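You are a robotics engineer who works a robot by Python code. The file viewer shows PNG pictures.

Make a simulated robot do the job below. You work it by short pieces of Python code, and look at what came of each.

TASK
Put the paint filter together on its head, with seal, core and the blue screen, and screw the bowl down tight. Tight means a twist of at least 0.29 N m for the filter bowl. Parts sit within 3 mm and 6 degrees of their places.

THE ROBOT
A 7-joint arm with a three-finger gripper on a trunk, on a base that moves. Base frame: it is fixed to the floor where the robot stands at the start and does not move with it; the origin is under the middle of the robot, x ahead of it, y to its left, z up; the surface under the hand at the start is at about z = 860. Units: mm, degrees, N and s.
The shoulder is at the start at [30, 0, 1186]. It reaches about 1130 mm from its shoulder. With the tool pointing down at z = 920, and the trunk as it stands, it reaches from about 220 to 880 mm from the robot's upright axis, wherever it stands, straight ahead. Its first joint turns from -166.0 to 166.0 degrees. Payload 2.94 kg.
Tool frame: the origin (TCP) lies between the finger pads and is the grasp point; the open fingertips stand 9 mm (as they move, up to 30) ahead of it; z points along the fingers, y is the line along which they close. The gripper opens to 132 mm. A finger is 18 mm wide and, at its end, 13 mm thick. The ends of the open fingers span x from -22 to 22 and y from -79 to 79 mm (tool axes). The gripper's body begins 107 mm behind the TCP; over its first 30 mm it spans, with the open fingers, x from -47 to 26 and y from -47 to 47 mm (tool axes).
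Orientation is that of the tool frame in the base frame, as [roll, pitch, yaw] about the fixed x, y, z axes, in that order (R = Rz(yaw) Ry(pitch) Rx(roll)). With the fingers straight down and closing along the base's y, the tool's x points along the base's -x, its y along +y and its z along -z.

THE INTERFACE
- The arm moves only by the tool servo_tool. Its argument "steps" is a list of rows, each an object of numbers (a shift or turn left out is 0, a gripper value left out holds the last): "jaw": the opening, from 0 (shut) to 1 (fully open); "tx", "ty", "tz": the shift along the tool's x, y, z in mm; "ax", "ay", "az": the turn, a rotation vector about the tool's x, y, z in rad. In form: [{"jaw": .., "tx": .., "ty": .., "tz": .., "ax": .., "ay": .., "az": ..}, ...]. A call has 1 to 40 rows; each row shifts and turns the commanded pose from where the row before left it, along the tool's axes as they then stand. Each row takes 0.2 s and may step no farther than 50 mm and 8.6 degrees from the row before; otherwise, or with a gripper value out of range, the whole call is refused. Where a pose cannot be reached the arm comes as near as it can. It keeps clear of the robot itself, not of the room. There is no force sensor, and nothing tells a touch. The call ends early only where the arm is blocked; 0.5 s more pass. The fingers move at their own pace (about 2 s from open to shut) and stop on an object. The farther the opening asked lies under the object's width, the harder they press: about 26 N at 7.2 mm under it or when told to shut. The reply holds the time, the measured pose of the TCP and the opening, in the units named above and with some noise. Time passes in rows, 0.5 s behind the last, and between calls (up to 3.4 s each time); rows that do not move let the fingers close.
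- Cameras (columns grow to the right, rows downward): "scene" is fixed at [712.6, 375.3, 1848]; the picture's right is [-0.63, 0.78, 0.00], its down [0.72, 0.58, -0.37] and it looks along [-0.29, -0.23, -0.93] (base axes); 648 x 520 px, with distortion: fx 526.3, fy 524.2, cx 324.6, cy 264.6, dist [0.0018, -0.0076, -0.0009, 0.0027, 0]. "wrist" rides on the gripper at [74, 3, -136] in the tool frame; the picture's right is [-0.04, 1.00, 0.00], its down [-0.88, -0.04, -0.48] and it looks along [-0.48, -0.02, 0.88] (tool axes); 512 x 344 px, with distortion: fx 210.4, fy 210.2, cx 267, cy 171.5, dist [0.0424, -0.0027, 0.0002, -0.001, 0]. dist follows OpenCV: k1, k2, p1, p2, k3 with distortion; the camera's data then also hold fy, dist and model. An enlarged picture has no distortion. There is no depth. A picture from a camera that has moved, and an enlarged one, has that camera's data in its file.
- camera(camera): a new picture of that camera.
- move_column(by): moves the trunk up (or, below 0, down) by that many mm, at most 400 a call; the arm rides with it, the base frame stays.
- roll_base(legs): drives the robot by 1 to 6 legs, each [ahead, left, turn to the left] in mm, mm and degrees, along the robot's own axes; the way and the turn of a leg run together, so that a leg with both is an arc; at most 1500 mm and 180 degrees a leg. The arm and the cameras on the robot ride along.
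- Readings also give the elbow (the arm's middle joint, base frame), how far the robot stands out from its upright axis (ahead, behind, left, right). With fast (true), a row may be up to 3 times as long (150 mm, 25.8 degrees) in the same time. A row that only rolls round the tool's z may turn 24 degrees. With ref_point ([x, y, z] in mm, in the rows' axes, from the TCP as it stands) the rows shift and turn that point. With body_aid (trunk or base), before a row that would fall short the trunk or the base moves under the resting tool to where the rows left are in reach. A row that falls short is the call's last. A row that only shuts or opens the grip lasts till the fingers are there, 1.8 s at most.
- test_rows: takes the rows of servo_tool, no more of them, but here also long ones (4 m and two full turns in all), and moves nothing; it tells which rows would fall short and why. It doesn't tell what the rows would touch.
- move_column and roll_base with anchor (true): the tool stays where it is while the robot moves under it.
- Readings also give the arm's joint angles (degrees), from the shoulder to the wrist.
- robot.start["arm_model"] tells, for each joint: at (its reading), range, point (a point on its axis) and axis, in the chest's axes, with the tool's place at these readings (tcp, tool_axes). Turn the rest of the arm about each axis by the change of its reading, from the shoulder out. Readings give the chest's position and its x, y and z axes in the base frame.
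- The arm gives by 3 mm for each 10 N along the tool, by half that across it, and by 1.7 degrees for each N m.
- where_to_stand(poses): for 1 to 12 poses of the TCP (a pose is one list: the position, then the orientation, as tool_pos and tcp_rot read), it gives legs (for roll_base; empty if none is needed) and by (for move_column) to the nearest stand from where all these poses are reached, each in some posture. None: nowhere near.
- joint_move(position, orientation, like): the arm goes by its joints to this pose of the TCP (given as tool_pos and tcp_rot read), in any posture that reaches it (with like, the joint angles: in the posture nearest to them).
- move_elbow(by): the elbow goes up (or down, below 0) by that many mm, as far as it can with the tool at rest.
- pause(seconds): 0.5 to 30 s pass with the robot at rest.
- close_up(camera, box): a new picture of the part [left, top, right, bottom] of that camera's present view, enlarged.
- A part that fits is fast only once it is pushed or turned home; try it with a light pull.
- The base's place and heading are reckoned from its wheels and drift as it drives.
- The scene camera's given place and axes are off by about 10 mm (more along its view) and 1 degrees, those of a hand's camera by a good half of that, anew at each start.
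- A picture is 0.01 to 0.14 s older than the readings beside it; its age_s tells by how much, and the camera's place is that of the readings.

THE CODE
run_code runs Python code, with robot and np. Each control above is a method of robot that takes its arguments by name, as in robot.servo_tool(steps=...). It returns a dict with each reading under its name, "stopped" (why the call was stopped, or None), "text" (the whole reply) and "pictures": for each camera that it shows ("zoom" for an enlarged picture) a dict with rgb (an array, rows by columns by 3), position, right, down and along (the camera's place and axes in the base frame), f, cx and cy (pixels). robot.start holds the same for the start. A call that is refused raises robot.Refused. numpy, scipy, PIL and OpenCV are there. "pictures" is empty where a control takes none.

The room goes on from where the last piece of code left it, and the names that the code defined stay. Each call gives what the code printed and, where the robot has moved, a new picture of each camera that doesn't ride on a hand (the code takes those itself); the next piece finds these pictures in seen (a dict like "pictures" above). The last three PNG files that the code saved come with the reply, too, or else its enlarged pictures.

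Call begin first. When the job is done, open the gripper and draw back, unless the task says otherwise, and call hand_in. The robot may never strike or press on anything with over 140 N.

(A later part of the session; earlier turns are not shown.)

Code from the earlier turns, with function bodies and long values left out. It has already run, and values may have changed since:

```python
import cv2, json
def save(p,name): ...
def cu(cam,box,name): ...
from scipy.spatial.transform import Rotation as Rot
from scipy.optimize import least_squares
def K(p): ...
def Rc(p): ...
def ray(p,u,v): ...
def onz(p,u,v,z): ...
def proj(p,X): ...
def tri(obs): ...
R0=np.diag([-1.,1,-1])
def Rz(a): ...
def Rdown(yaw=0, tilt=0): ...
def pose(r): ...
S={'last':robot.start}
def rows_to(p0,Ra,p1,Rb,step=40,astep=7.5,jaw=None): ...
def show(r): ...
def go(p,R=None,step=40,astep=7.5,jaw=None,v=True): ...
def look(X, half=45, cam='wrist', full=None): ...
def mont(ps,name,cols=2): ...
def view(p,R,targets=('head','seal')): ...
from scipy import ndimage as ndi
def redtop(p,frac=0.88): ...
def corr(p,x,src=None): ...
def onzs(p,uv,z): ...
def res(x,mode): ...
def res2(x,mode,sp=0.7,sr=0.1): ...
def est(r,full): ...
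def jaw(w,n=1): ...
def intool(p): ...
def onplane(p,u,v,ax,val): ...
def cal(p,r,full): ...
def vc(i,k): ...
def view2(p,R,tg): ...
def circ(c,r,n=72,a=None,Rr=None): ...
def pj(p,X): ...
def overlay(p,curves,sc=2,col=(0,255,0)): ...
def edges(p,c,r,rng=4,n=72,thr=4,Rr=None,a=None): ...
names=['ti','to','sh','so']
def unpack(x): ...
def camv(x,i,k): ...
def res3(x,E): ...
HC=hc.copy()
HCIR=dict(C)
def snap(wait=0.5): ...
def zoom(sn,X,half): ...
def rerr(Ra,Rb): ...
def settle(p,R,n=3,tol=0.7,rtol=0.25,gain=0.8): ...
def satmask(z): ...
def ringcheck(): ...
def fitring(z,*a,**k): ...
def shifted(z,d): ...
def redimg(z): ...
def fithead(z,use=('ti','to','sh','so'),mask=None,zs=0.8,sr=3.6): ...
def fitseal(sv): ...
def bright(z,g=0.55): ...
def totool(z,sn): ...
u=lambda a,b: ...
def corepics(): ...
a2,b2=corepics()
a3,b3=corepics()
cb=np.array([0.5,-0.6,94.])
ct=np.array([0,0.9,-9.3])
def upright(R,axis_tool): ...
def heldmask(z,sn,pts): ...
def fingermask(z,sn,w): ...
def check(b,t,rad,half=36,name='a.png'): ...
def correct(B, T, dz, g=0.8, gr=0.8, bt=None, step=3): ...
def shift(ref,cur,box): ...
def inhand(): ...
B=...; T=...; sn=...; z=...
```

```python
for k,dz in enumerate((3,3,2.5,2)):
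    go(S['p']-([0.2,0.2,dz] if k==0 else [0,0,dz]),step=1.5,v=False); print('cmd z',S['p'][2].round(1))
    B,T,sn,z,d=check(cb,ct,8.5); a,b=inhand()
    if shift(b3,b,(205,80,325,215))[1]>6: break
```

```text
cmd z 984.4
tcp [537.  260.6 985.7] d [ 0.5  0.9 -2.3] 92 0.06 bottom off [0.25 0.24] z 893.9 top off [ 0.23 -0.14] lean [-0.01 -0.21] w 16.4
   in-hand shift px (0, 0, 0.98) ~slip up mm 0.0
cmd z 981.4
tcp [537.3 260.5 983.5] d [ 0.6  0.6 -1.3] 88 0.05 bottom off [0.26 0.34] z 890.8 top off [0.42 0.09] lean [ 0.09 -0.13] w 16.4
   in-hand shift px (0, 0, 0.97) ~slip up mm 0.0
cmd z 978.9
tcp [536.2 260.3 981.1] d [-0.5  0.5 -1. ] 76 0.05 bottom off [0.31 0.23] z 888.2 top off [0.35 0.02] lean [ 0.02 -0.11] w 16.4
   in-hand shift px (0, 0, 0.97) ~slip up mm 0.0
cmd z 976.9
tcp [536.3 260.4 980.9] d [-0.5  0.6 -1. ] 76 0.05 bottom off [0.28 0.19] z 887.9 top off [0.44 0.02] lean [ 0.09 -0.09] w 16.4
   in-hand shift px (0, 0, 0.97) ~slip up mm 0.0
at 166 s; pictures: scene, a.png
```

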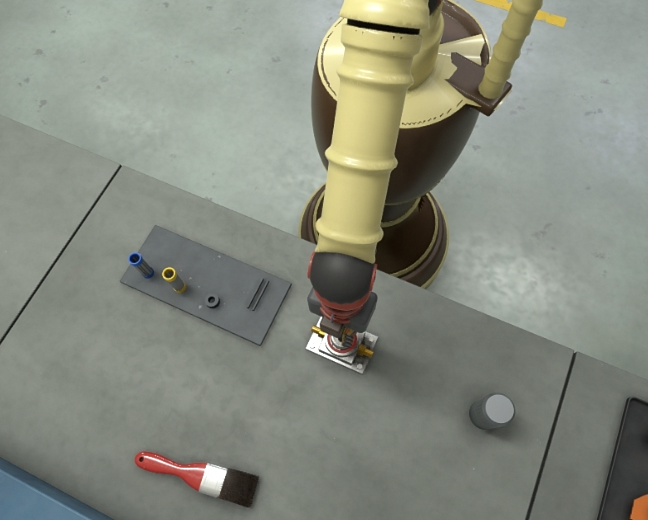

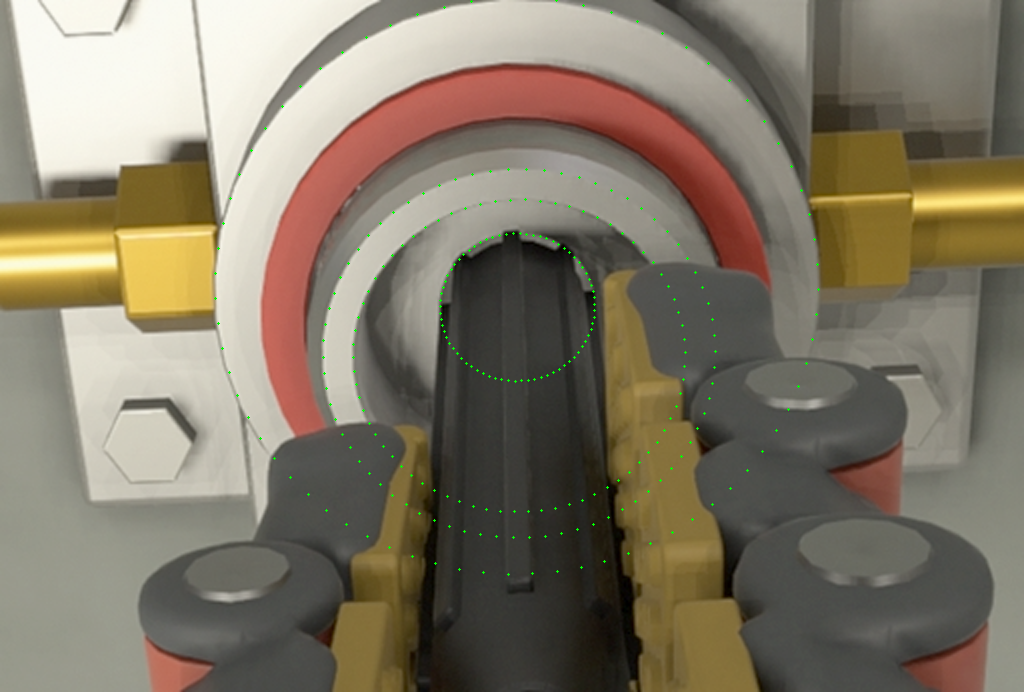

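```python
go(S['p']-[0,0,3],step=1.5,v=False); print('cmd z',S['p'][2].round(1))
B,T,sn,z,d=check(cb,ct,8.5); a,b=inhand()
go(S['p']+[0,0,4],step=2,v=False)
B,T,sn,z,d=check(cb,ct,8.5); a,b=inhand()
jaw(26,2); jaw(50,1)
go(S['p']+[0,0,75],step=12)
go([500,255,1050],Rdown(14,-20))
sn=snap(); z=zoom(sn,[*HC,935],62); d,n,me=fithead(z); print(d,n,me)
zA=shifted(z,d)
save({'rgb':overlay(bright(zA,.7),[circ([*HC,991.3],3.5,24),circ([*HC,981.3],8.3,24),circ([*HC,918.9],19.9)],sc=2.5)},'a.png')
```

```text
cmd z 973.9
tcp [536.3 259.7 981.1] d [-0.7 -0.1 -0.9] 75 0.05 bottom off [0.32 0.23] z 887.9 top off [0.69 0.01] lean [ 0.21 -0.12] w 16.4
   in-hand shift px (0, 0, 0.97) ~slip up mm 0.0
tcp [537.4 258.7 981.6] d [ 0.2 -0.1 -0.5] 79 0.05 bottom off [ 0.51 -0.27] z 888.2 top off [ 0.91 -0.98] lean [ 0.23 -0.4 ] w 16.4
   in-hand shift px (0, 0, 0.96) ~slip up mm 0.0
t 169.6 pos [537.4, 259.2, 980.2] rot [178.9, 0.3, -165.8] w 26.1 q [-26.5, 17.4, 27.7, 93.0, 1.6, 41.1, 11.2] 
t 170.8 pos [536.9, 259.0, 980.4] rot [179.0, 0.1, -165.9] w 49.9 q [-26.5, 17.4, 27.7, 93.1, 1.5, 41.2, 11.2] 
t 172.6 pos [534.1, 259.7, 1052.0] rot [179.0, 0.2, -165.9] w 49.9 q [-26.7, 12.8, 24.3, 93.2, 1.3, 48.9, 11.7] 
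t 173.6 pos [499.4, 253.5, 1051.6] rot [-179.8, 20.3, -165.8] w 49.9 q [-31.3, -2.8, 32.3, 109.0, -15.9, 22.6, 30.9] 
[ 0.69128528  0.92397395 -0.38009582] 227 0.09402387596403017
at 174 s; pictures: scene, a.png
```

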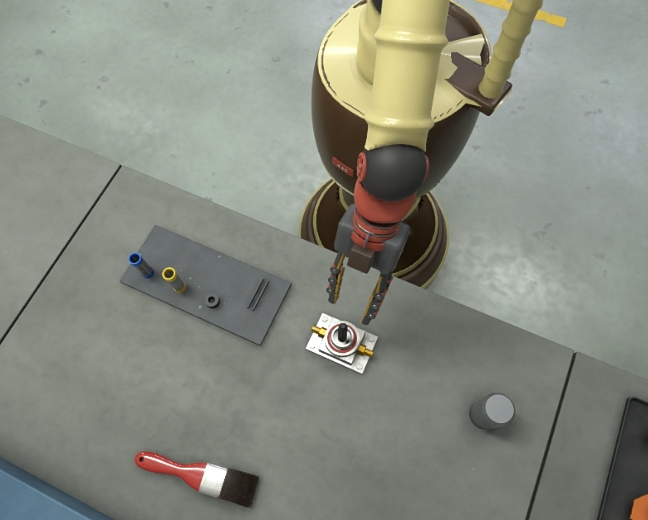

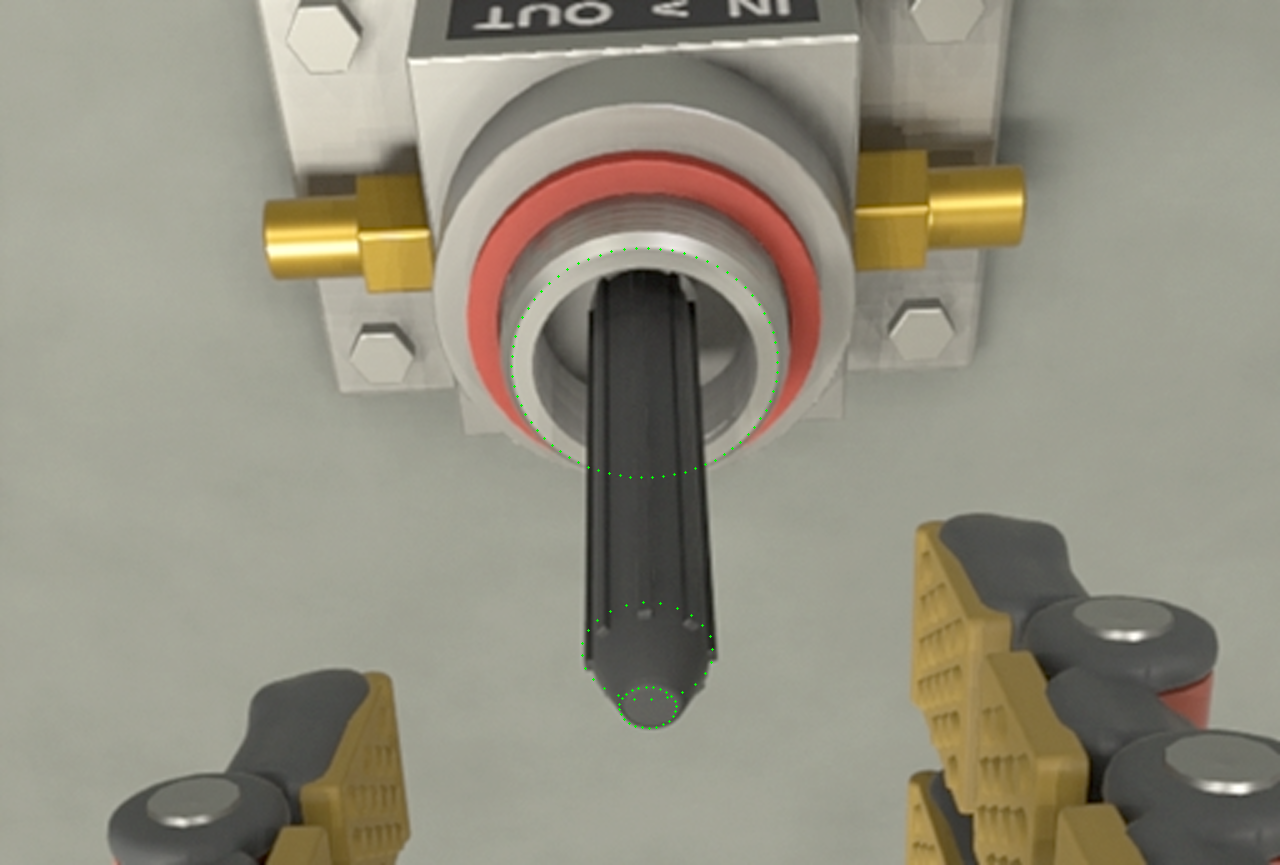

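```python
go([540,200,1080],Rdown(14))
go([640,-140,1030],Rdown(14),step=30)
BT=np.array([667.9,-133.6,945.8])
sn=snap(); a=zoom(sn,BT,20); b=zoom(sn,BT-[0,0,45],45)
go([667.9,-133.6,1000],Rdown(14),step=15)
sn=settle([667.9,-133.6,1000],Rdown(14),n=2)
c=zoom(sn,BT,20); d=zoom(sn,BT-[0,0,45],45)
cv=[circ(BT,12.5),circ(BT,9.2),circ(BT-[0,0,80],12.5)]
mont([overlay(q,cv,sc=1.5) for q in (a,b,c,d)],'a.png')
BV=[a,b,c,d]
```

```text
t 175.7 pos [543.2, 199.8, 1081.1] rot [-179.9, 0.2, -165.8] w 49.9 q [-21.3, 9.7, 22.9, 95.9, 0.0, 51.1, 6.9] 
t 179.2 pos [641.9, -140.1, 1029.6] rot [180.0, 0.2, -165.8] w 49.9 q [13.1, 22.3, 22.4, 83.8, 0.3, 51.1, -27.6] 
t 180.9 pos [670.2, -133.1, 1002.2] rot [180.0, 0.2, -165.8] w 49.9 q [12.0, 27.4, 22.1, 79.5, 0.3, 50.5, -26.5] 
  at [ 669.8 -133.9 1000.6] err [-1.9  0.3 -0.6] [-0.07  0.21 -0.19]
  at [ 669.  -134.7 1000.3] err [-1.1  1.1 -0.3] [ 0.03 -0.03 -0.07]
  at [ 667.9 -131.9 1000.2] err [-0.  -1.7 -0.2] [-0.01 -0.06 -0.08]
at 184 s; pictures: scene, a.png
```

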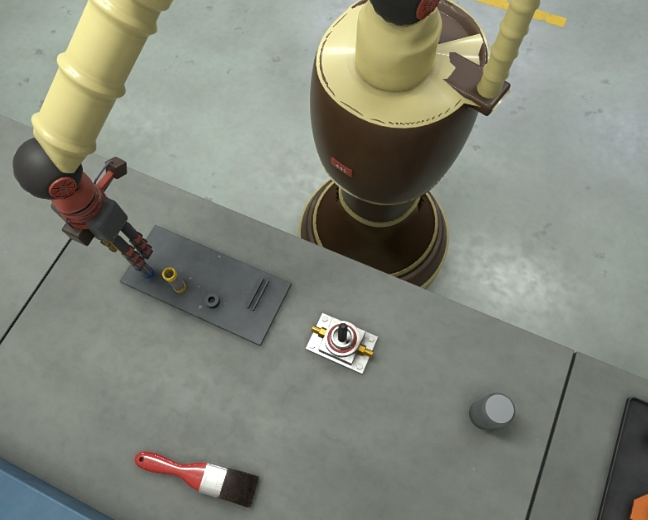

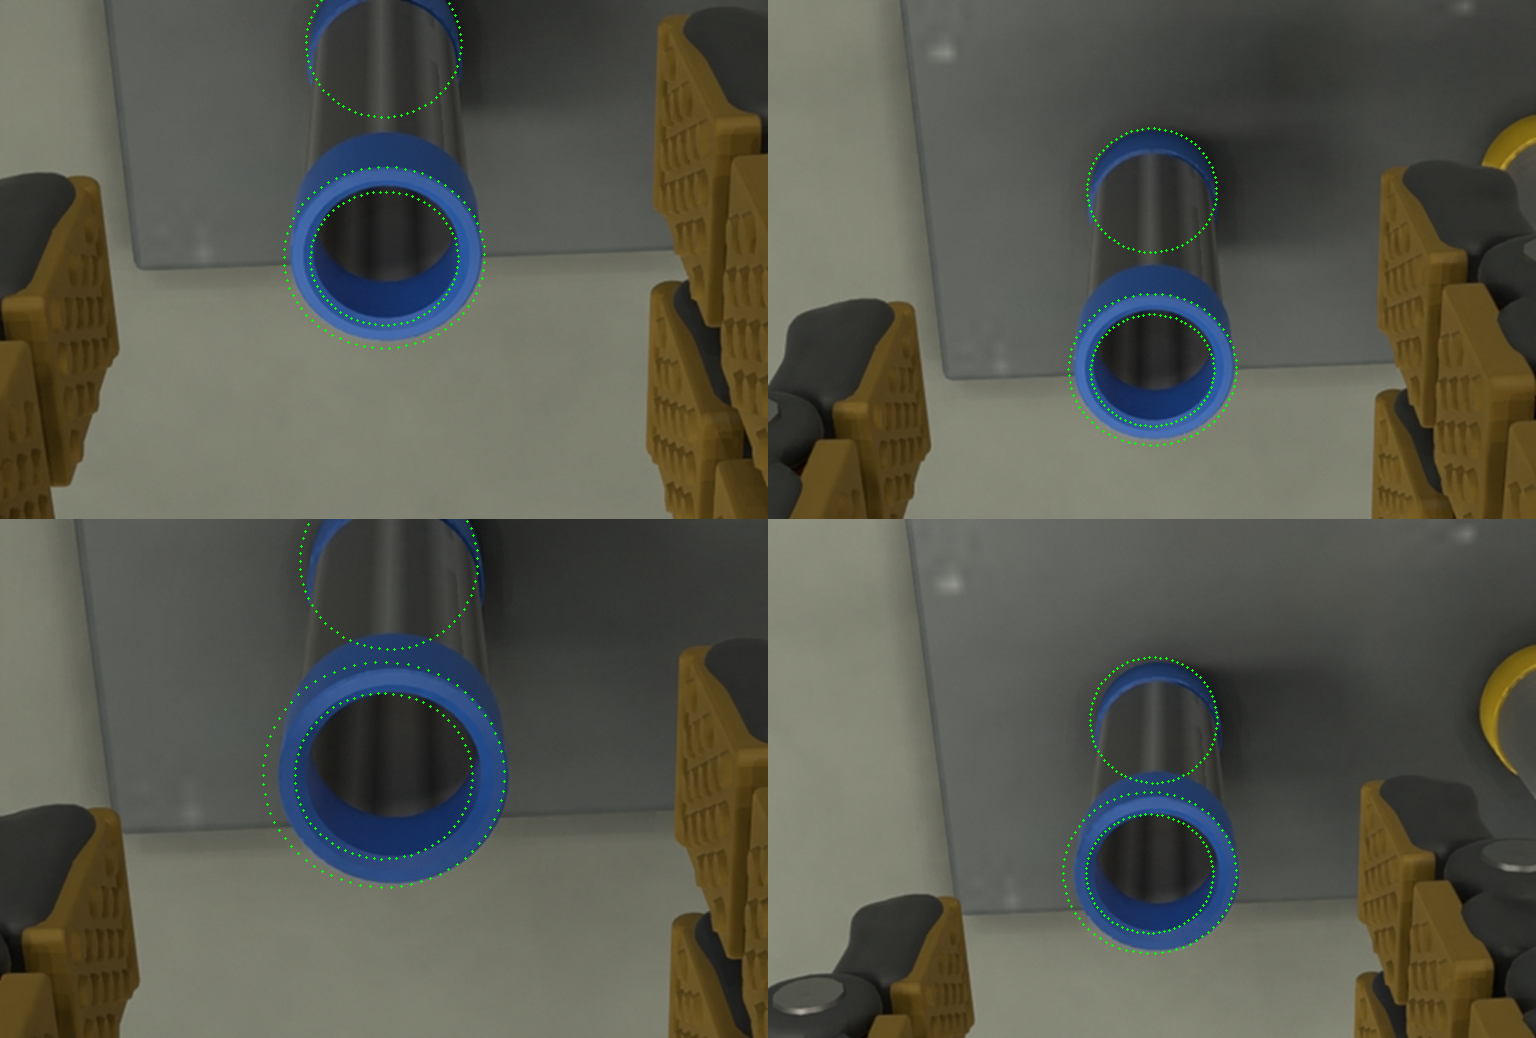

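```python
def blueimg(z):
    im=z['rgb'].astype(float); bl=np.clip((im[...,2]-im[...,0])/(im[...,2]+25)*300,0,130)
    q=dict(z); q['rgb']=np.dstack([bl]*3); return q
def fitcirc(z,c,r,side,rng=(9,4,3),freer=False,freez=False,span=1.35,Rr=None):
    c=np.array(c,float); dd=z['position'][:2]-c[:2]; an=np.arctan2(dd[1],dd[0])+(np.pi if side=='far' else 0)
    for g in rng:
        e=edges(z,c,r,rng=g,a=an+np.linspace(-span,span,40),thr=5)
        def f(x): return np.r_[(np.linalg.norm(onzs(z,e,x[2])[:,:2]-x[:2],axis=1)-x[3])/.1,(x[2]-c[2])/(100 if freez else .001),(x[3]-r)/(100 if freer else .001)]
        s=least_squares(f,np.r_[c,r],loss='cauchy'); c=s.x[:3]; r=s.x[3]
    return s.x,np.median(np.abs(s.fun))*.1
for q in (a,c):
    print('outer',fitcirc(blueimg(q),BT,12,'far',freer=True,span=1.6),'inner',fitcirc(blueimg(q),BT-[0,0,.5],9,'near',freer=True))
for q in (b,d): print('bottom',fitcirc(blueimg(q),BT-[0,0,80],12,'near',freer=True))
go(S['p']+[0,-0.8,-45],step=10)
sn=snap(); z=zoom(sn,BT,22); xb,e=fitcirc(blueimg(z),BT,11.9,'far',span=1.6); off=xb[:2]-sn['p'][:2]; print(sn['p'],xb,e,off)
go(S['p']+[off[0]*.8,off[1]*.8,935-sn['p'][2]],step=7)
sn=snap(); z=zoom(sn,BT-[0,0,25],40); xb,e=fitcirc(blueimg(z),BT,11.9,'far',span=1.6); off=xb[:2]-sn['p'][:2]; print(sn['p'],xb,e,off,rerr(sn['R'],Rdown(14)))
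save({'rgb':overlay(z,[circ(xb[:3],11.9),circ(xb[:3]-[0,0,80],11.9)],sc=2)},'a.png')
```

```text
outer (array([ 667.33665503, -133.50156822,  945.80000004,   11.99761205]), np.float64(0.003147914548279118)) inner (array([ 667.2342489 , -133.50365467,  945.30000008,    8.86902246]), np.float64(0.022256433585594593))
outer (array([ 667.75444612, -132.63482929,  945.80000003,   12.00964568]), np.float64(0.0032403753587102457)) inner (array([ 667.66197971, -132.64509205,  945.30000007,    8.92499048]), np.float64(0.03434474139774579))
bottom (array([ 667.5837328 , -133.44912752,  865.80000005,   12.11759716]), np.float64(0.007209285543878785))
bottom (array([ 668.07155379, -132.56627701,  865.80000007,   12.15215481]), np.float64(0.004258368580954297))
t 185.5 pos [668.5, -134.2, 957.4] rot [-180.0, 0.0, -165.9] w 49.9 q [12.0, 29.8, 24.0, 79.4, 0.0, 46.5, -26.0] 
[ 668.02754024 -134.93407675  956.75256387] [ 668.72883601 -134.34645047  945.79999932   11.89999171] 0.002658081213562369 [0.70129577 0.58762628]
t 187.3 pos [667.6, -134.1, 935.1] rot [-180.0, 0.0, -165.9] w 49.9 q [11.9, 31.2, 24.9, 79.1, 0.0, 44.6, -25.9] 
[ 667.33934722 -133.39187803  934.58736538] [ 667.80669236 -134.08395006  945.79999118   11.89991167] 0.001966883976295186 [ 0.46734514 -0.69207202] [ 0.00280232 -0.03849258 -0.07998337]
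at 188 s; pictures: scene, a.png
```

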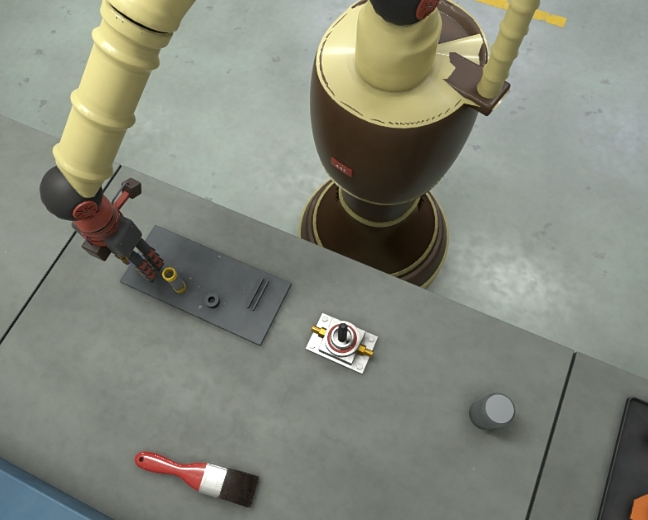

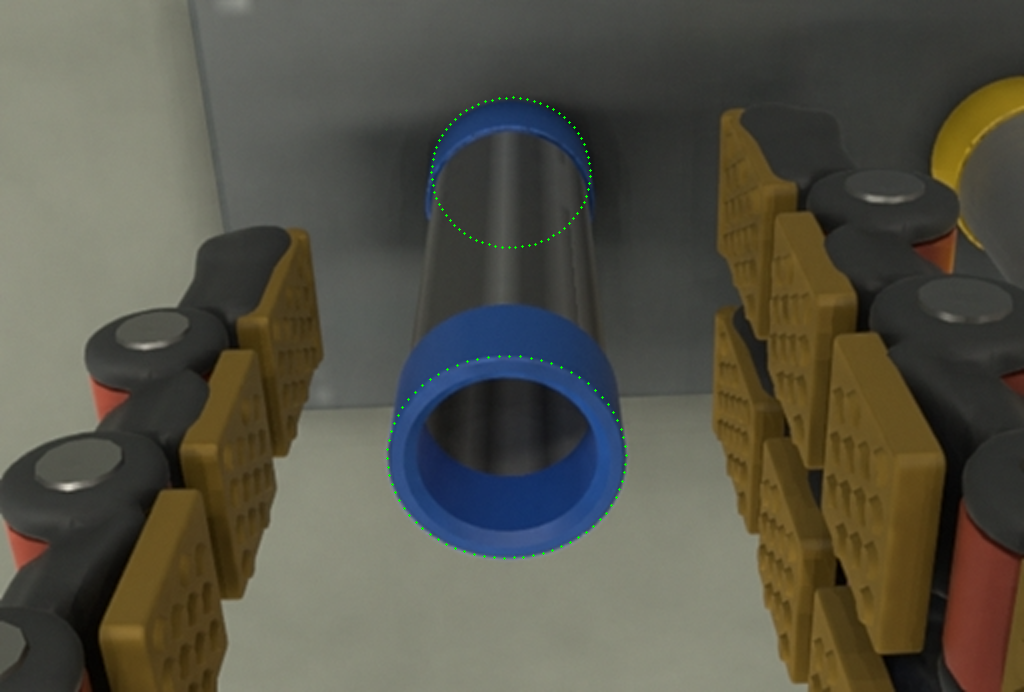

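```python
go(S['p']+[0.3,-0.7,0],v=False)
jaw(31,1); jaw(19,4)
def bluepose(sn,zt0=-11.2):
    zt=zoom(sn,sn['p']+sn['R']@[0,0,-5],20); zb=zoom(sn,sn['p']+sn['R']@[0,0,60],20)
    # a frame with the tool's z pointing down, origin at the TCP
    def fl(z):
        q=totool(z,sn); q['position']=R0@q['position']
        for k in ('right','down','along'): q[k]=R0@q[k]
        return q
    qt,qb=fl(zt),fl(zb)
    xt,e1=fitcirc(blueimg(qt),[0,0,-zt0],12.0,'far',span=1.55,rng=(14,6,3))
    xt,e1=fitcirc(blueimg(qt),xt[:3],12.0,'far',span=1.55,freez=True,rng=(4,3))
    xb,e2=fitcirc(blueimg(qb),[0,0,xt[2]-80],12.13,'near',span=1.2,rng=(14,6,3))
    t,b=R0@xt[:3],R0@xb[:3]; print('top',t.round(2),round(e1,3),'bottom',b.round(2),round(e2,3))
    mont([overlay(qt,[circ(xt[:3],12)],sc=1.5),overlay(qb,[circ(xb[:3],12.13)],sc=1.5)],'b.png')
    return b,t
sn=snap(); sb,st=bluepose(sn)
go(S['p']+[0,0,15],step=5)
sn=snap(); sb,st=bluepose(sn)
```

```text
t 189.5 pos [668.0, -134.3, 934.8] rot [-180.0, -0.1, -165.9] w 31.1 q [11.9, 31.4, 24.8, 79.0, 0.0, 44.7, -26.0] 
t 191.3 pos [668.0, -134.6, 934.8] rot [-179.6, -0.1, -165.9] w 23.1 q [11.7, 31.2, 24.9, 79.1, -0.5, 44.4, -25.4] 
top [ -1.02   0.72 -10.77] 0.033 bottom [-1.51  0.57 69.23] 0.036
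t 192.8 pos [667.2, -134.1, 950.9] rot [-179.6, -0.1, -165.9] w 23.1 q [11.9, 30.1, 24.4, 79.4, -0.4, 45.6, -25.6] 
top [ -1.41   0.73 -10.26] 0.033 bottom [-1.6   0.56 69.74] 0.002
at 193 s; pictures: scene, b.png
```

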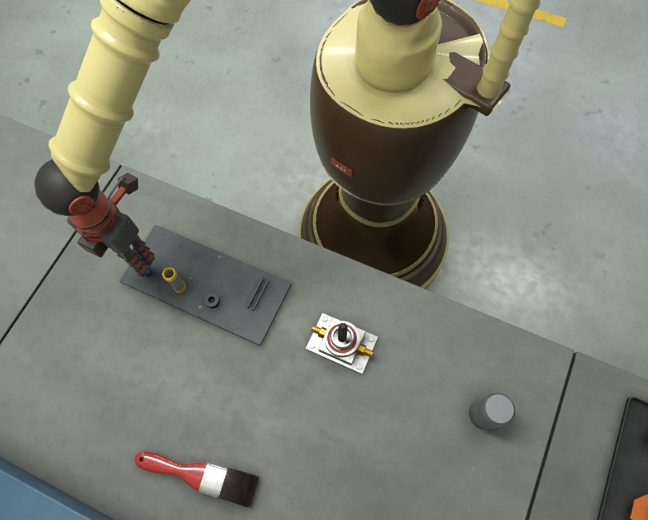

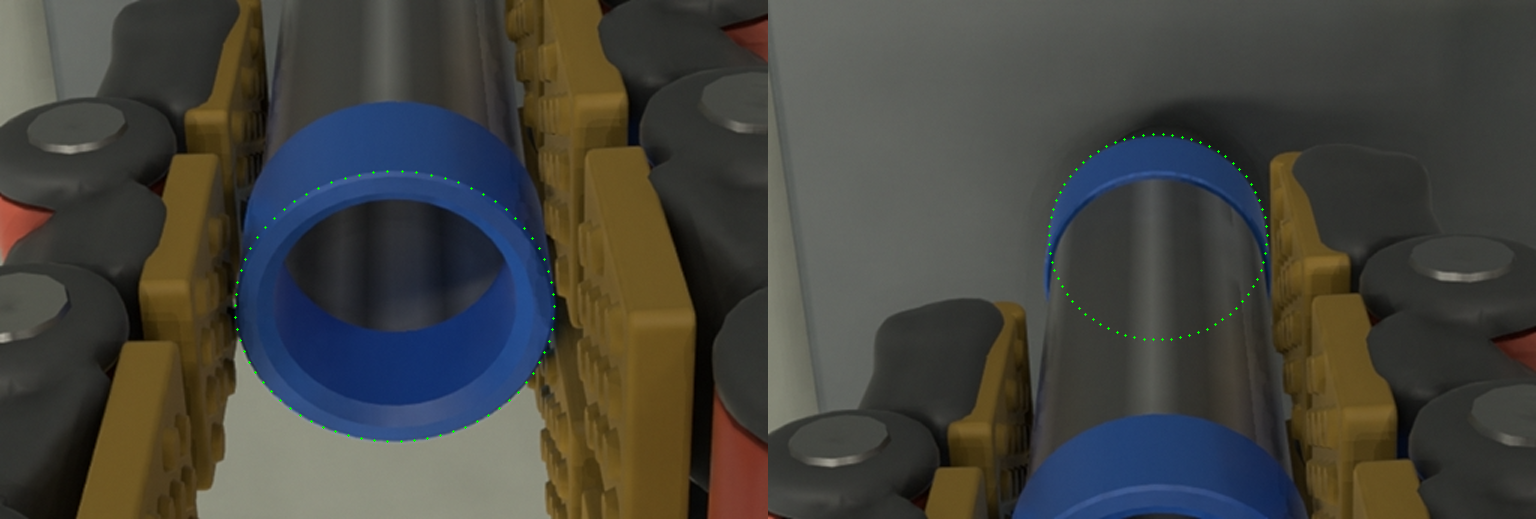

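```python
go([667,-134,1095],Rdown(14),step=20)
go([HC[0]+1.5,HC[1],1095],Rdown(14),step=30)
sn=snap(); sb,st=bluepose(sn)
B,T,sn,z,d=check(sb,st,12.5,half=45)
correct(B,T,1003-B[2],bt=sb,g=1,gr=1,step=6)
B,T,sn,z,d=check(sb,st,12.5,half=45)
zc=zoom(sn,[*HC,985],22)
save({'rgb':overlay(bright(shifted(zc,d),.7),[circ([*HC,991.3],3.5,24),circ([*HC,981.3],8.3,24),circ(B,12.1)],sc=2)},'b.png')
```

```text
t 196.1 pos [668.0, -134.1, 1096.2] rot [-180.0, 0.0, -166.0] w 23.1 q [12.0, 22.9, 18.4, 78.3, 0.0, 60.2, -26.0] 
t 199.5 pos [538.0, 258.3, 1096.4] rot [-179.9, 0.3, -165.9] w 23.1 q [-27.0, 10.8, 22.9, 91.5, -0.2, 54.4, 13.0] 
top [-1.84  0.72 -9.74] 0.03 bottom [-1.98  0.48 70.26] 0.076
tcp [ 536.7  259.  1096. ] d [-0.2  0.7 -0.8] 252 0.07 bottom off [ 2.92 -1.35] z 1026.6 top off [ 2.34 -1.01] lean [-0.41  0.24] w 23.1
tcp [ 535.3  259.2 1073.5] d [-0.4  0.5 -0.1] 239 0.06 bottom off [ 1.27 -0.62] z 1003.3 top off [ 1.24 -0.7 ] lean [-0.02 -0.05] w 23.1
at 203 s; pictures: scene, a.png, b.png
```

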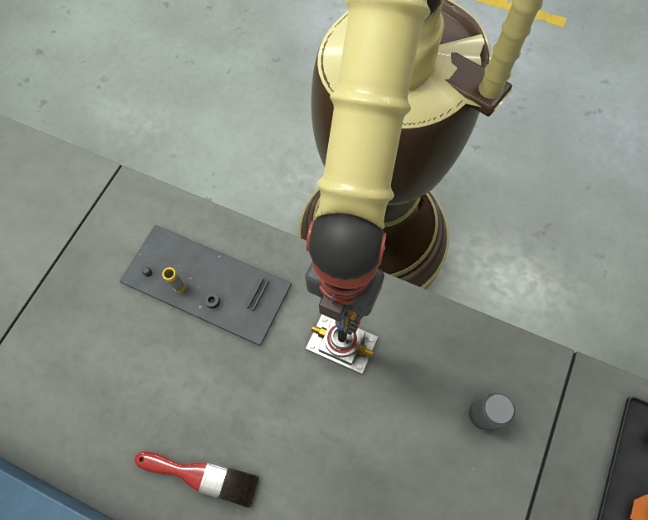

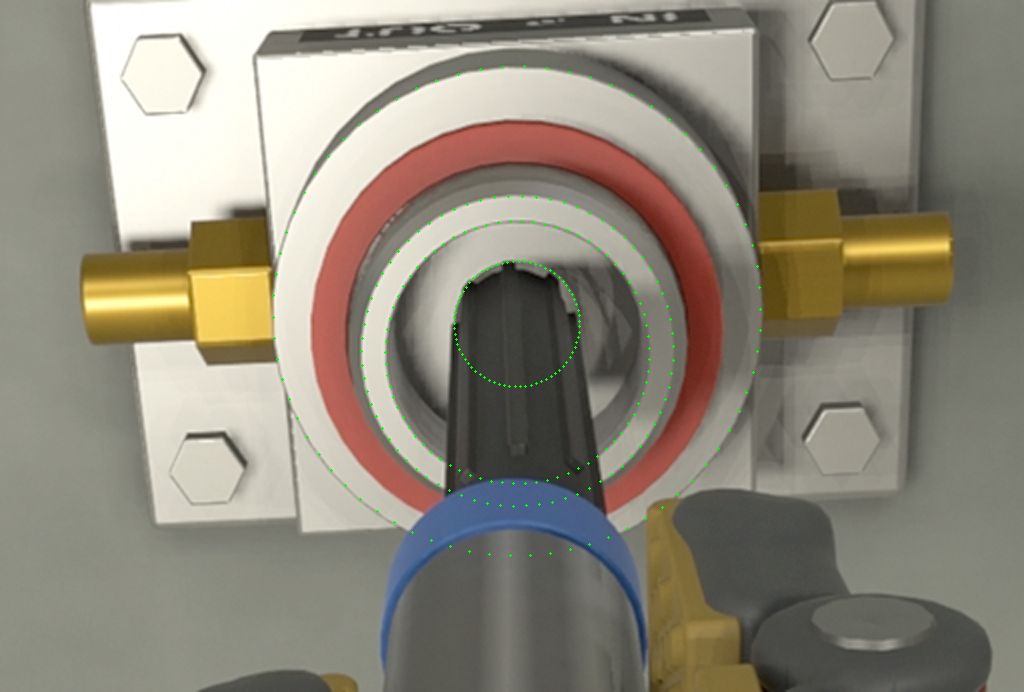

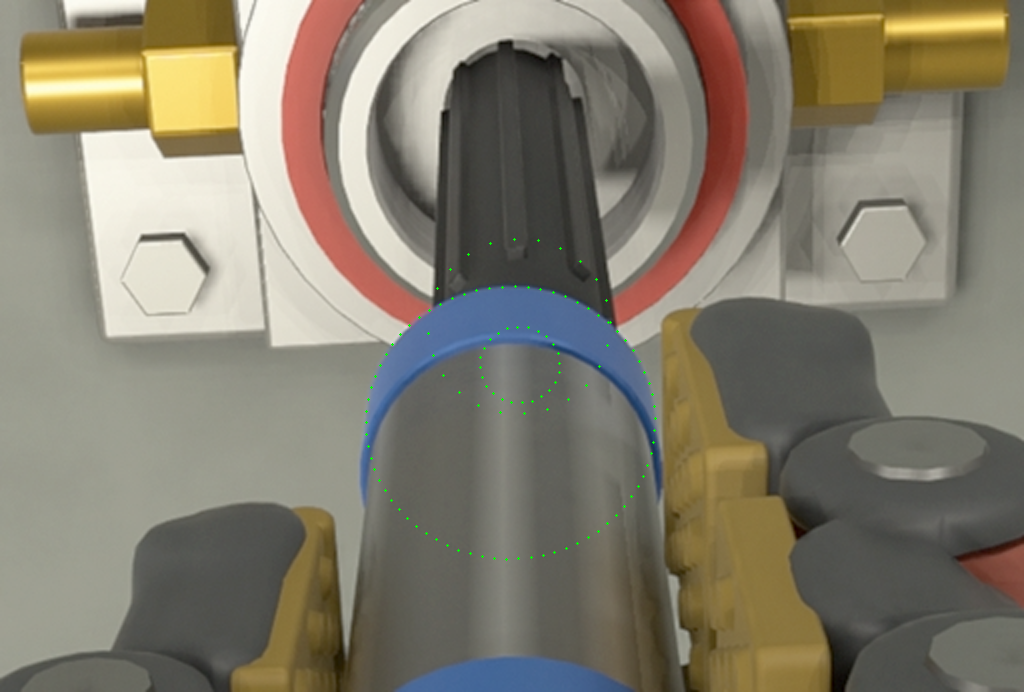

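```python
sb=np.array([-1.7,0.52,69.4]); st=np.array([-1.35,0.72,-10.4])
def topzoom(): return intool(robot.close_up(camera='wrist',box=[224,150,310,208])['pictures']['zoom'])
sref=topzoom()
def bshift():
    cur=topzoom(); g=lambda z:ndi.gaussian_filter(blueimg(z)['rgb'][...,0],1).astype(np.float32)
    m=g(sref)>60; lab,n=ndi.label(m); k=1+np.argmax(ndi.sum(m,lab,range(1,n+1))); ys,xs=np.nonzero(lab==k)
    x0,x1,y0,y1=xs.min()-6,xs.max()+6,max(ys.min()-6,0),min(ys.max()+6,330)
    mm=cv2.matchTemplate(g(cur),g(sref)[y0:y1,x0:x1],cv2.TM_CCOEFF_NORMED); _,v,_,l=cv2.minMaxLoc(mm)
    print('   in-hand shift px',l[0]-x0,l[1]-y0,round(v,2)); return l[0]-x0,l[1]-y0
for zt in (993,985,979,972):
    correct(B-[0.4,0.1,0],T-[0.4,0.1,0],zt-B[2],bt=sb,g=0.6,gr=0.3,step=2.5); print('cmd',S['p'].round(1))
    B,T,sn,z,d=check(sb,st,12.5,half=45); s_=bshift()
    if abs(s_[1])>5: break
```

```text
cmd [ 534.7  262.  1061.1]
tcp [ 533.   259.7 1060.5] d [-0.4  0.3 -1.6] 217 0.06 bottom off [-1.26  0.12] z 992.7 top off [-1.5  -0.04] lean [-0.18 -0.12] w 23.1
   in-hand shift px 0 0 1.0
cmd [ 535.7  262.  1053.4]
tcp [ 535.8  260.6 1055.4] d [ 0.4  0.5 -0.3] 217 0.07 bottom off [0.64 0.8 ] z 986.3 top off [0.45 0.62] lean [-0.13 -0.13] w 23.1
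   in-hand shift px 0 0 1.0
cmd [ 535.6  261.6 1046.1]
tcp [ 535.   261.3 1047.4] d [ 0.5  1.4 -0.8] 211 0.07 bottom off [-0.2   0.59] z 978.8 top off [-0.39  0.39] lean [-0.13 -0.14] w 23.1
   in-hand shift px 0 0 1.0
cmd [ 536.   261.4 1039.3]
tcp [ 534.7  260.3 1039.3] d [-0.3  1.  -1.4] 197 0.07 bottom off [-0.36 -0.46] z 971.3 top off [ 0.08 -0.11] lean [0.32 0.25] w 23.1
   in-hand shift px 0 0 1.0
at 209 s; pictures: scene, a.png
```

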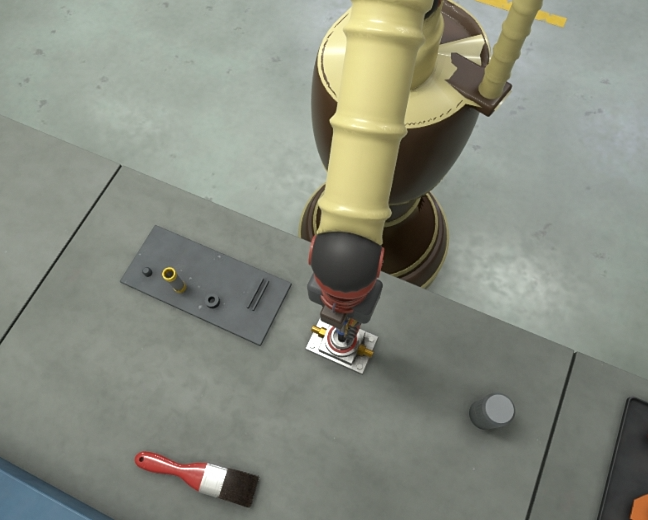

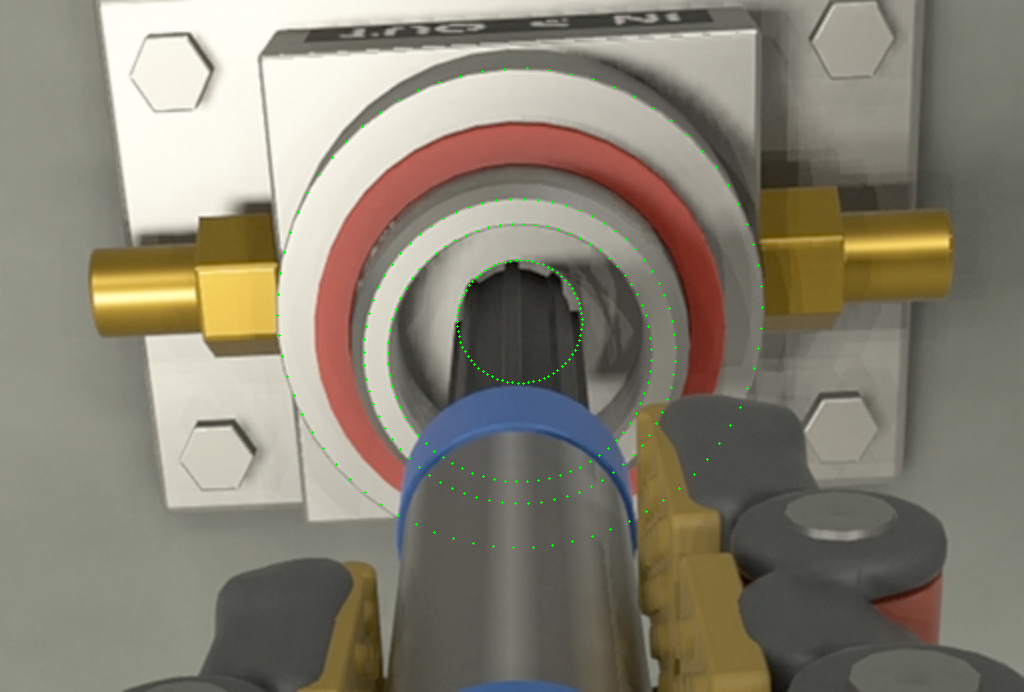

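```python
for zt in (960,946,932,920,912,906):
    correct(B,T,zt-B[2],bt=sb,g=0.5,gr=0.3,step=3); print('cmd',S['p'].round(1))
    B,T,sn,z,d=check(sb,st,12.5,half=42); s_=bshift()
    if abs(s_[1])>5 or B[2]>zt+3: break
```

```text
cmd [ 536.1  261.5 1028. ]
tcp [ 534.8  259.8 1028.4] d [ 0.1 -0.2 -1.6] 190 0.06 bottom off [-0.21  0.63] z 960.5 top off [-0.28  0.56] lean [-0.05 -0.05] w 23.1
   in-hand shift px 0 0 1.0
cmd [ 536.2  261.2 1013.5]
tcp [ 534.8  258.1 1015.9] d [-0.6 -0.3 -0.9] 174 0.06 bottom off [ 0.57 -1.07] z 947.4 top off [ 0.52 -1.07] lean [-0.04 -0.  ] w 23.1
   in-hand shift px 0 0 1.0
cmd [536.  261.8 998.1]
tcp [534.1 259.4 998.6] d [-0.   1.  -1.7] 137 0.06 bottom off [-0.77 -1.05] z 930.9 top off [-0.81 -1.07] lean [-0.03 -0.01] w 23.1
   in-hand shift px 0 0 1.0
cmd [536.4 262.3 987.2]
tcp [534.1 259.3 988.1] d [ 0.   0.5 -0.6] 92 0.06 bottom off [-0.85 -0.62] z 919.3 top off [-0.87 -0.67] lean [-0.01 -0.04] w 23.1
   in-hand shift px 0 0 0.99
cmd [536.8 262.6 979.9]
tcp [535.1 260.7 981.2] d [ 0.2  0.8 -1.1] 91 0.06 bottom off [0.05 0.47] z 912.9 top off [-0.01  0.41] lean [-0.05 -0.04] w 23.1
   in-hand shift px 0 0 0.93
cmd [536.8 262.4 973. ]
tcp [534.8 259.5 973.3] d [ 0.2 -0.1 -1.8] 67 0.05 bottom off [-0.14  0.08] z 905.7 top off [-0.24  0.07] lean [-0.07 -0.01] w 23.1
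   in-hand shift px 0 0 0.81
at 219 s; pictures: scene, a.png
```

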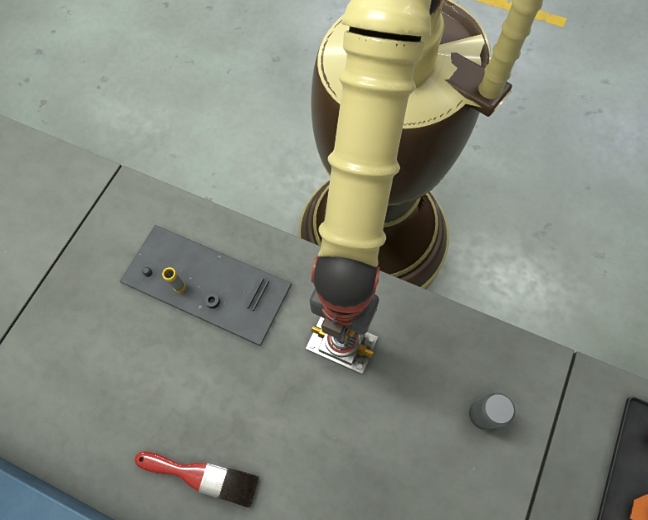

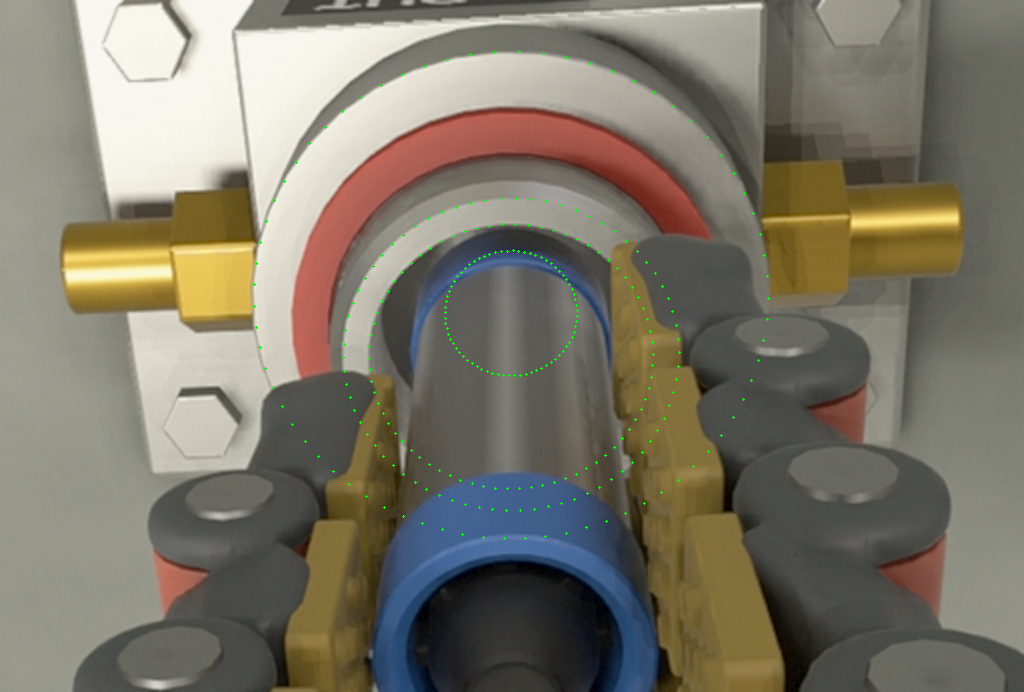

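```python
for dz in (2.5,2,2):
    go(S['p']-[0,0,dz],step=1.5,v=False); print('cmd',S['p'].round(1))
    B,T,sn,z,d=check(sb,st,12.5,half=42); s_=bshift()
go(S['p']+[0,0,2.5],step=1.5,v=False)
jaw(32,2); jaw(54,1)
go(S['p']+[0,0,80],step=12)
go([500,255,1050],Rdown(14,-20))
sn=snap(); z=zoom(sn,[*HC,935],62); d,n,me=fithead(z); print(d,n,me)
zA=shifted(z,d)
save({'rgb':overlay(bright(zA,.8),[circ([*HC,991.3],3.5,24),circ([*HC,982.5],12,36),circ([*HC,918.9],19.9)],sc=2.5)},'a.png')
```

```text
cmd [536.8 262.4 970.5]
tcp [536.  260.1 973. ] d [ 1.1  0.2 -1.3] 69 0.07 bottom off [0.1  0.48] z 904.8 top off [-0.05  0.45] lean [-0.1  -0.02] w 23.1
   in-hand shift px 0 0 0.79
cmd [536.8 262.4 968.5]
tcp [535.6 260.4 970.5] d [ 0.   1.1 -1.2] 66 0.06 bottom off [0.63 0.04] z 902.4 top off [ 0.66 -0.13] lean [ 0.02 -0.12] w 23.1
   in-hand shift px 0 1 0.74
cmd [536.8 262.4 966.5]
tcp [536.4 260.  969.9] d [ 0.5  0.6 -2. ] 69 0.06 bottom off [0.94 0.05] z 902.6 top off [ 1.   -0.07] lean [ 0.04 -0.08] w 23.1
   in-hand shift px 0 3 0.76
t 224.5 pos [535.9, 260.1, 969.2] rot [179.8, -0.3, -165.8] w 32.5 q [-27.0, 17.7, 29.3, 91.8, 0.3, 41.1, 12.7] 
t 225.7 pos [537.0, 259.5, 970.6] rot [179.8, -0.4, -165.8] w 54.4 q [-27.0, 17.8, 29.2, 91.6, 0.3, 41.3, 12.6] 
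t 227.6 pos [534.8, 260.4, 1051.2] rot [179.8, -0.3, -165.8] w 54.4 q [-27.1, 12.7, 25.5, 92.1, 0.3, 49.6, 12.8] 
t 228.6 pos [496.6, 251.4, 1050.0] rot [-179.8, 20.4, -165.9] w 54.4 q [-31.4, -3.2, 33.3, 109.0, -16.5, 22.0, 31.7] 
[-0.51446439  0.64218958 -0.98521316] 158 0.09383994746116997
at 229 s; pictures: scene, a.png
```

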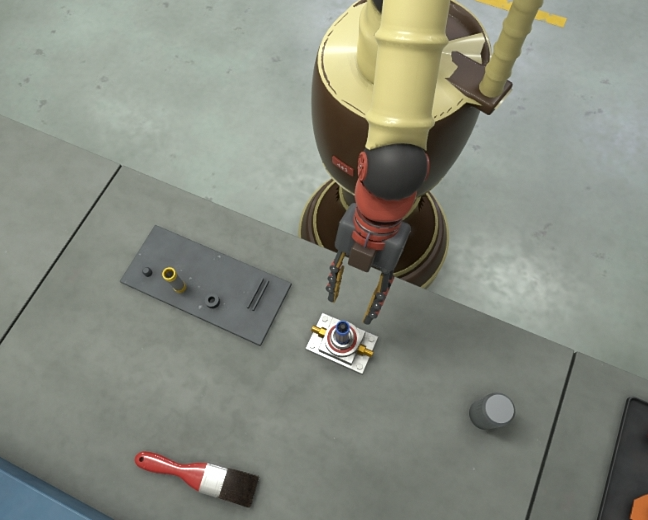

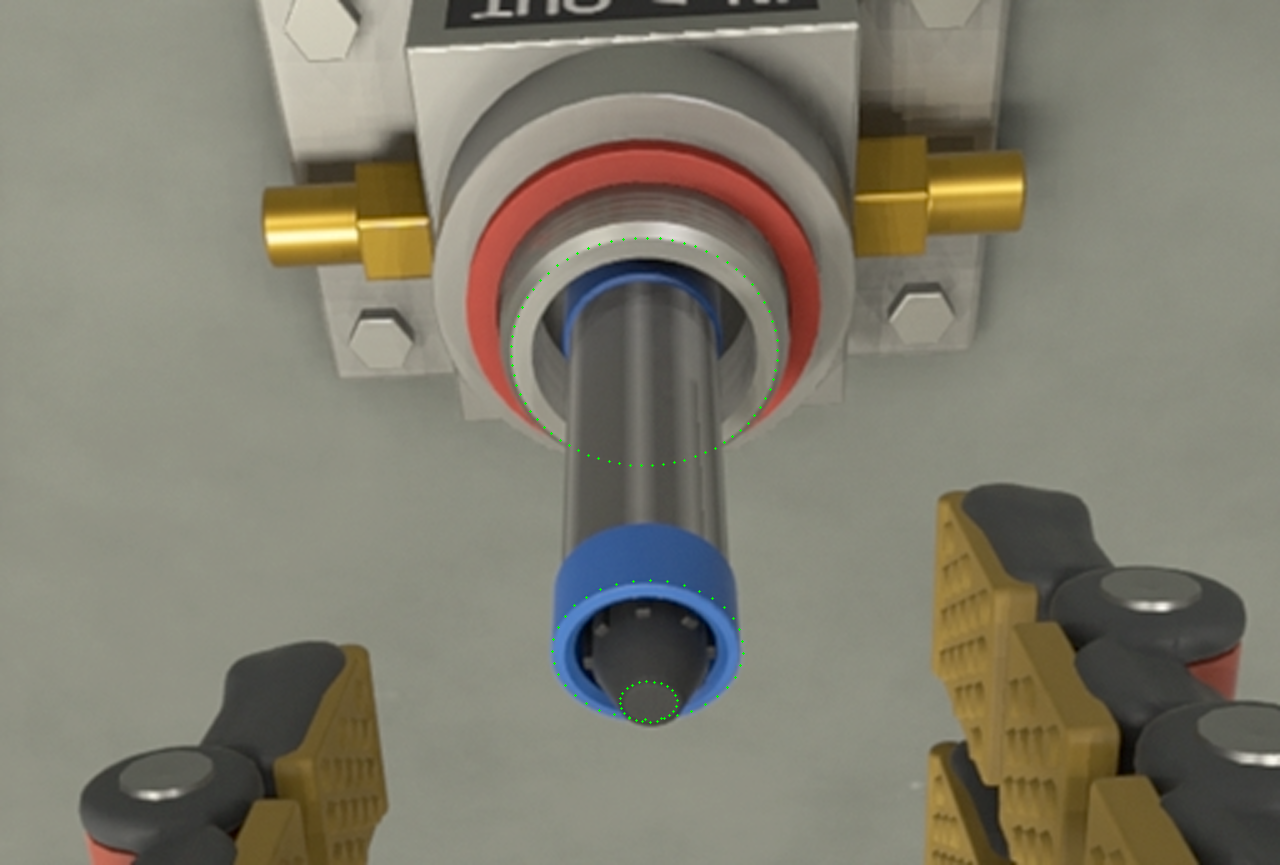

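```python
go([500,300,1110],Rdown(14))
jaw(132)
bw0=np.array([485,540,915.])
W=[]
for p_,R_ in (([440,520,1070],Rdown(14,-15)),([500,540,1060],Rdown(14)),([480,480,1060],Rdown(80,-15))):
    go(p_,R_); sn=snap(); W.append(zoom(sn,bw0,75))
mont([overlay(bright(w,.8),[],sc=1.5) for w in W],'a.png')
```

```text
t 230.1 pos [498.1, 299.1, 1109.3] rot [-179.8, 0.0, -165.7] w 54.4 q [-32.5, 8.0, 23.4, 92.7, -0.2, 55.6, 18.3] 
t 231.6 pos [498.6, 298.4, 1110.9] rot [-179.9, 0.1, -165.8] w 132.2 q [-32.5, 8.0, 23.4, 92.7, -0.2, 55.6, 18.4] 
t 233.4 pos [437.4, 518.1, 1069.8] rot [-179.5, 15.0, -165.6] w 132.2 q [-55.9, 16.2, 25.5, 84.5, -14.9, 43.5, 51.6] 
t 234.8 pos [495.5, 538.0, 1061.6] rot [180.0, 0.5, -165.6] w 132.2 q [-49.2, 32.1, 17.9, 67.7, -0.2, 61.6, 34.8] 
t 237.7 pos [477.2, 478.5, 1059.0] rot [-179.8, 15.1, -99.6] w 132.2 q [-43.2, 14.8, 27.4, 85.6, 13.8, 40.3, -46.8]
at 238 s; pictures: scene, a.png
```

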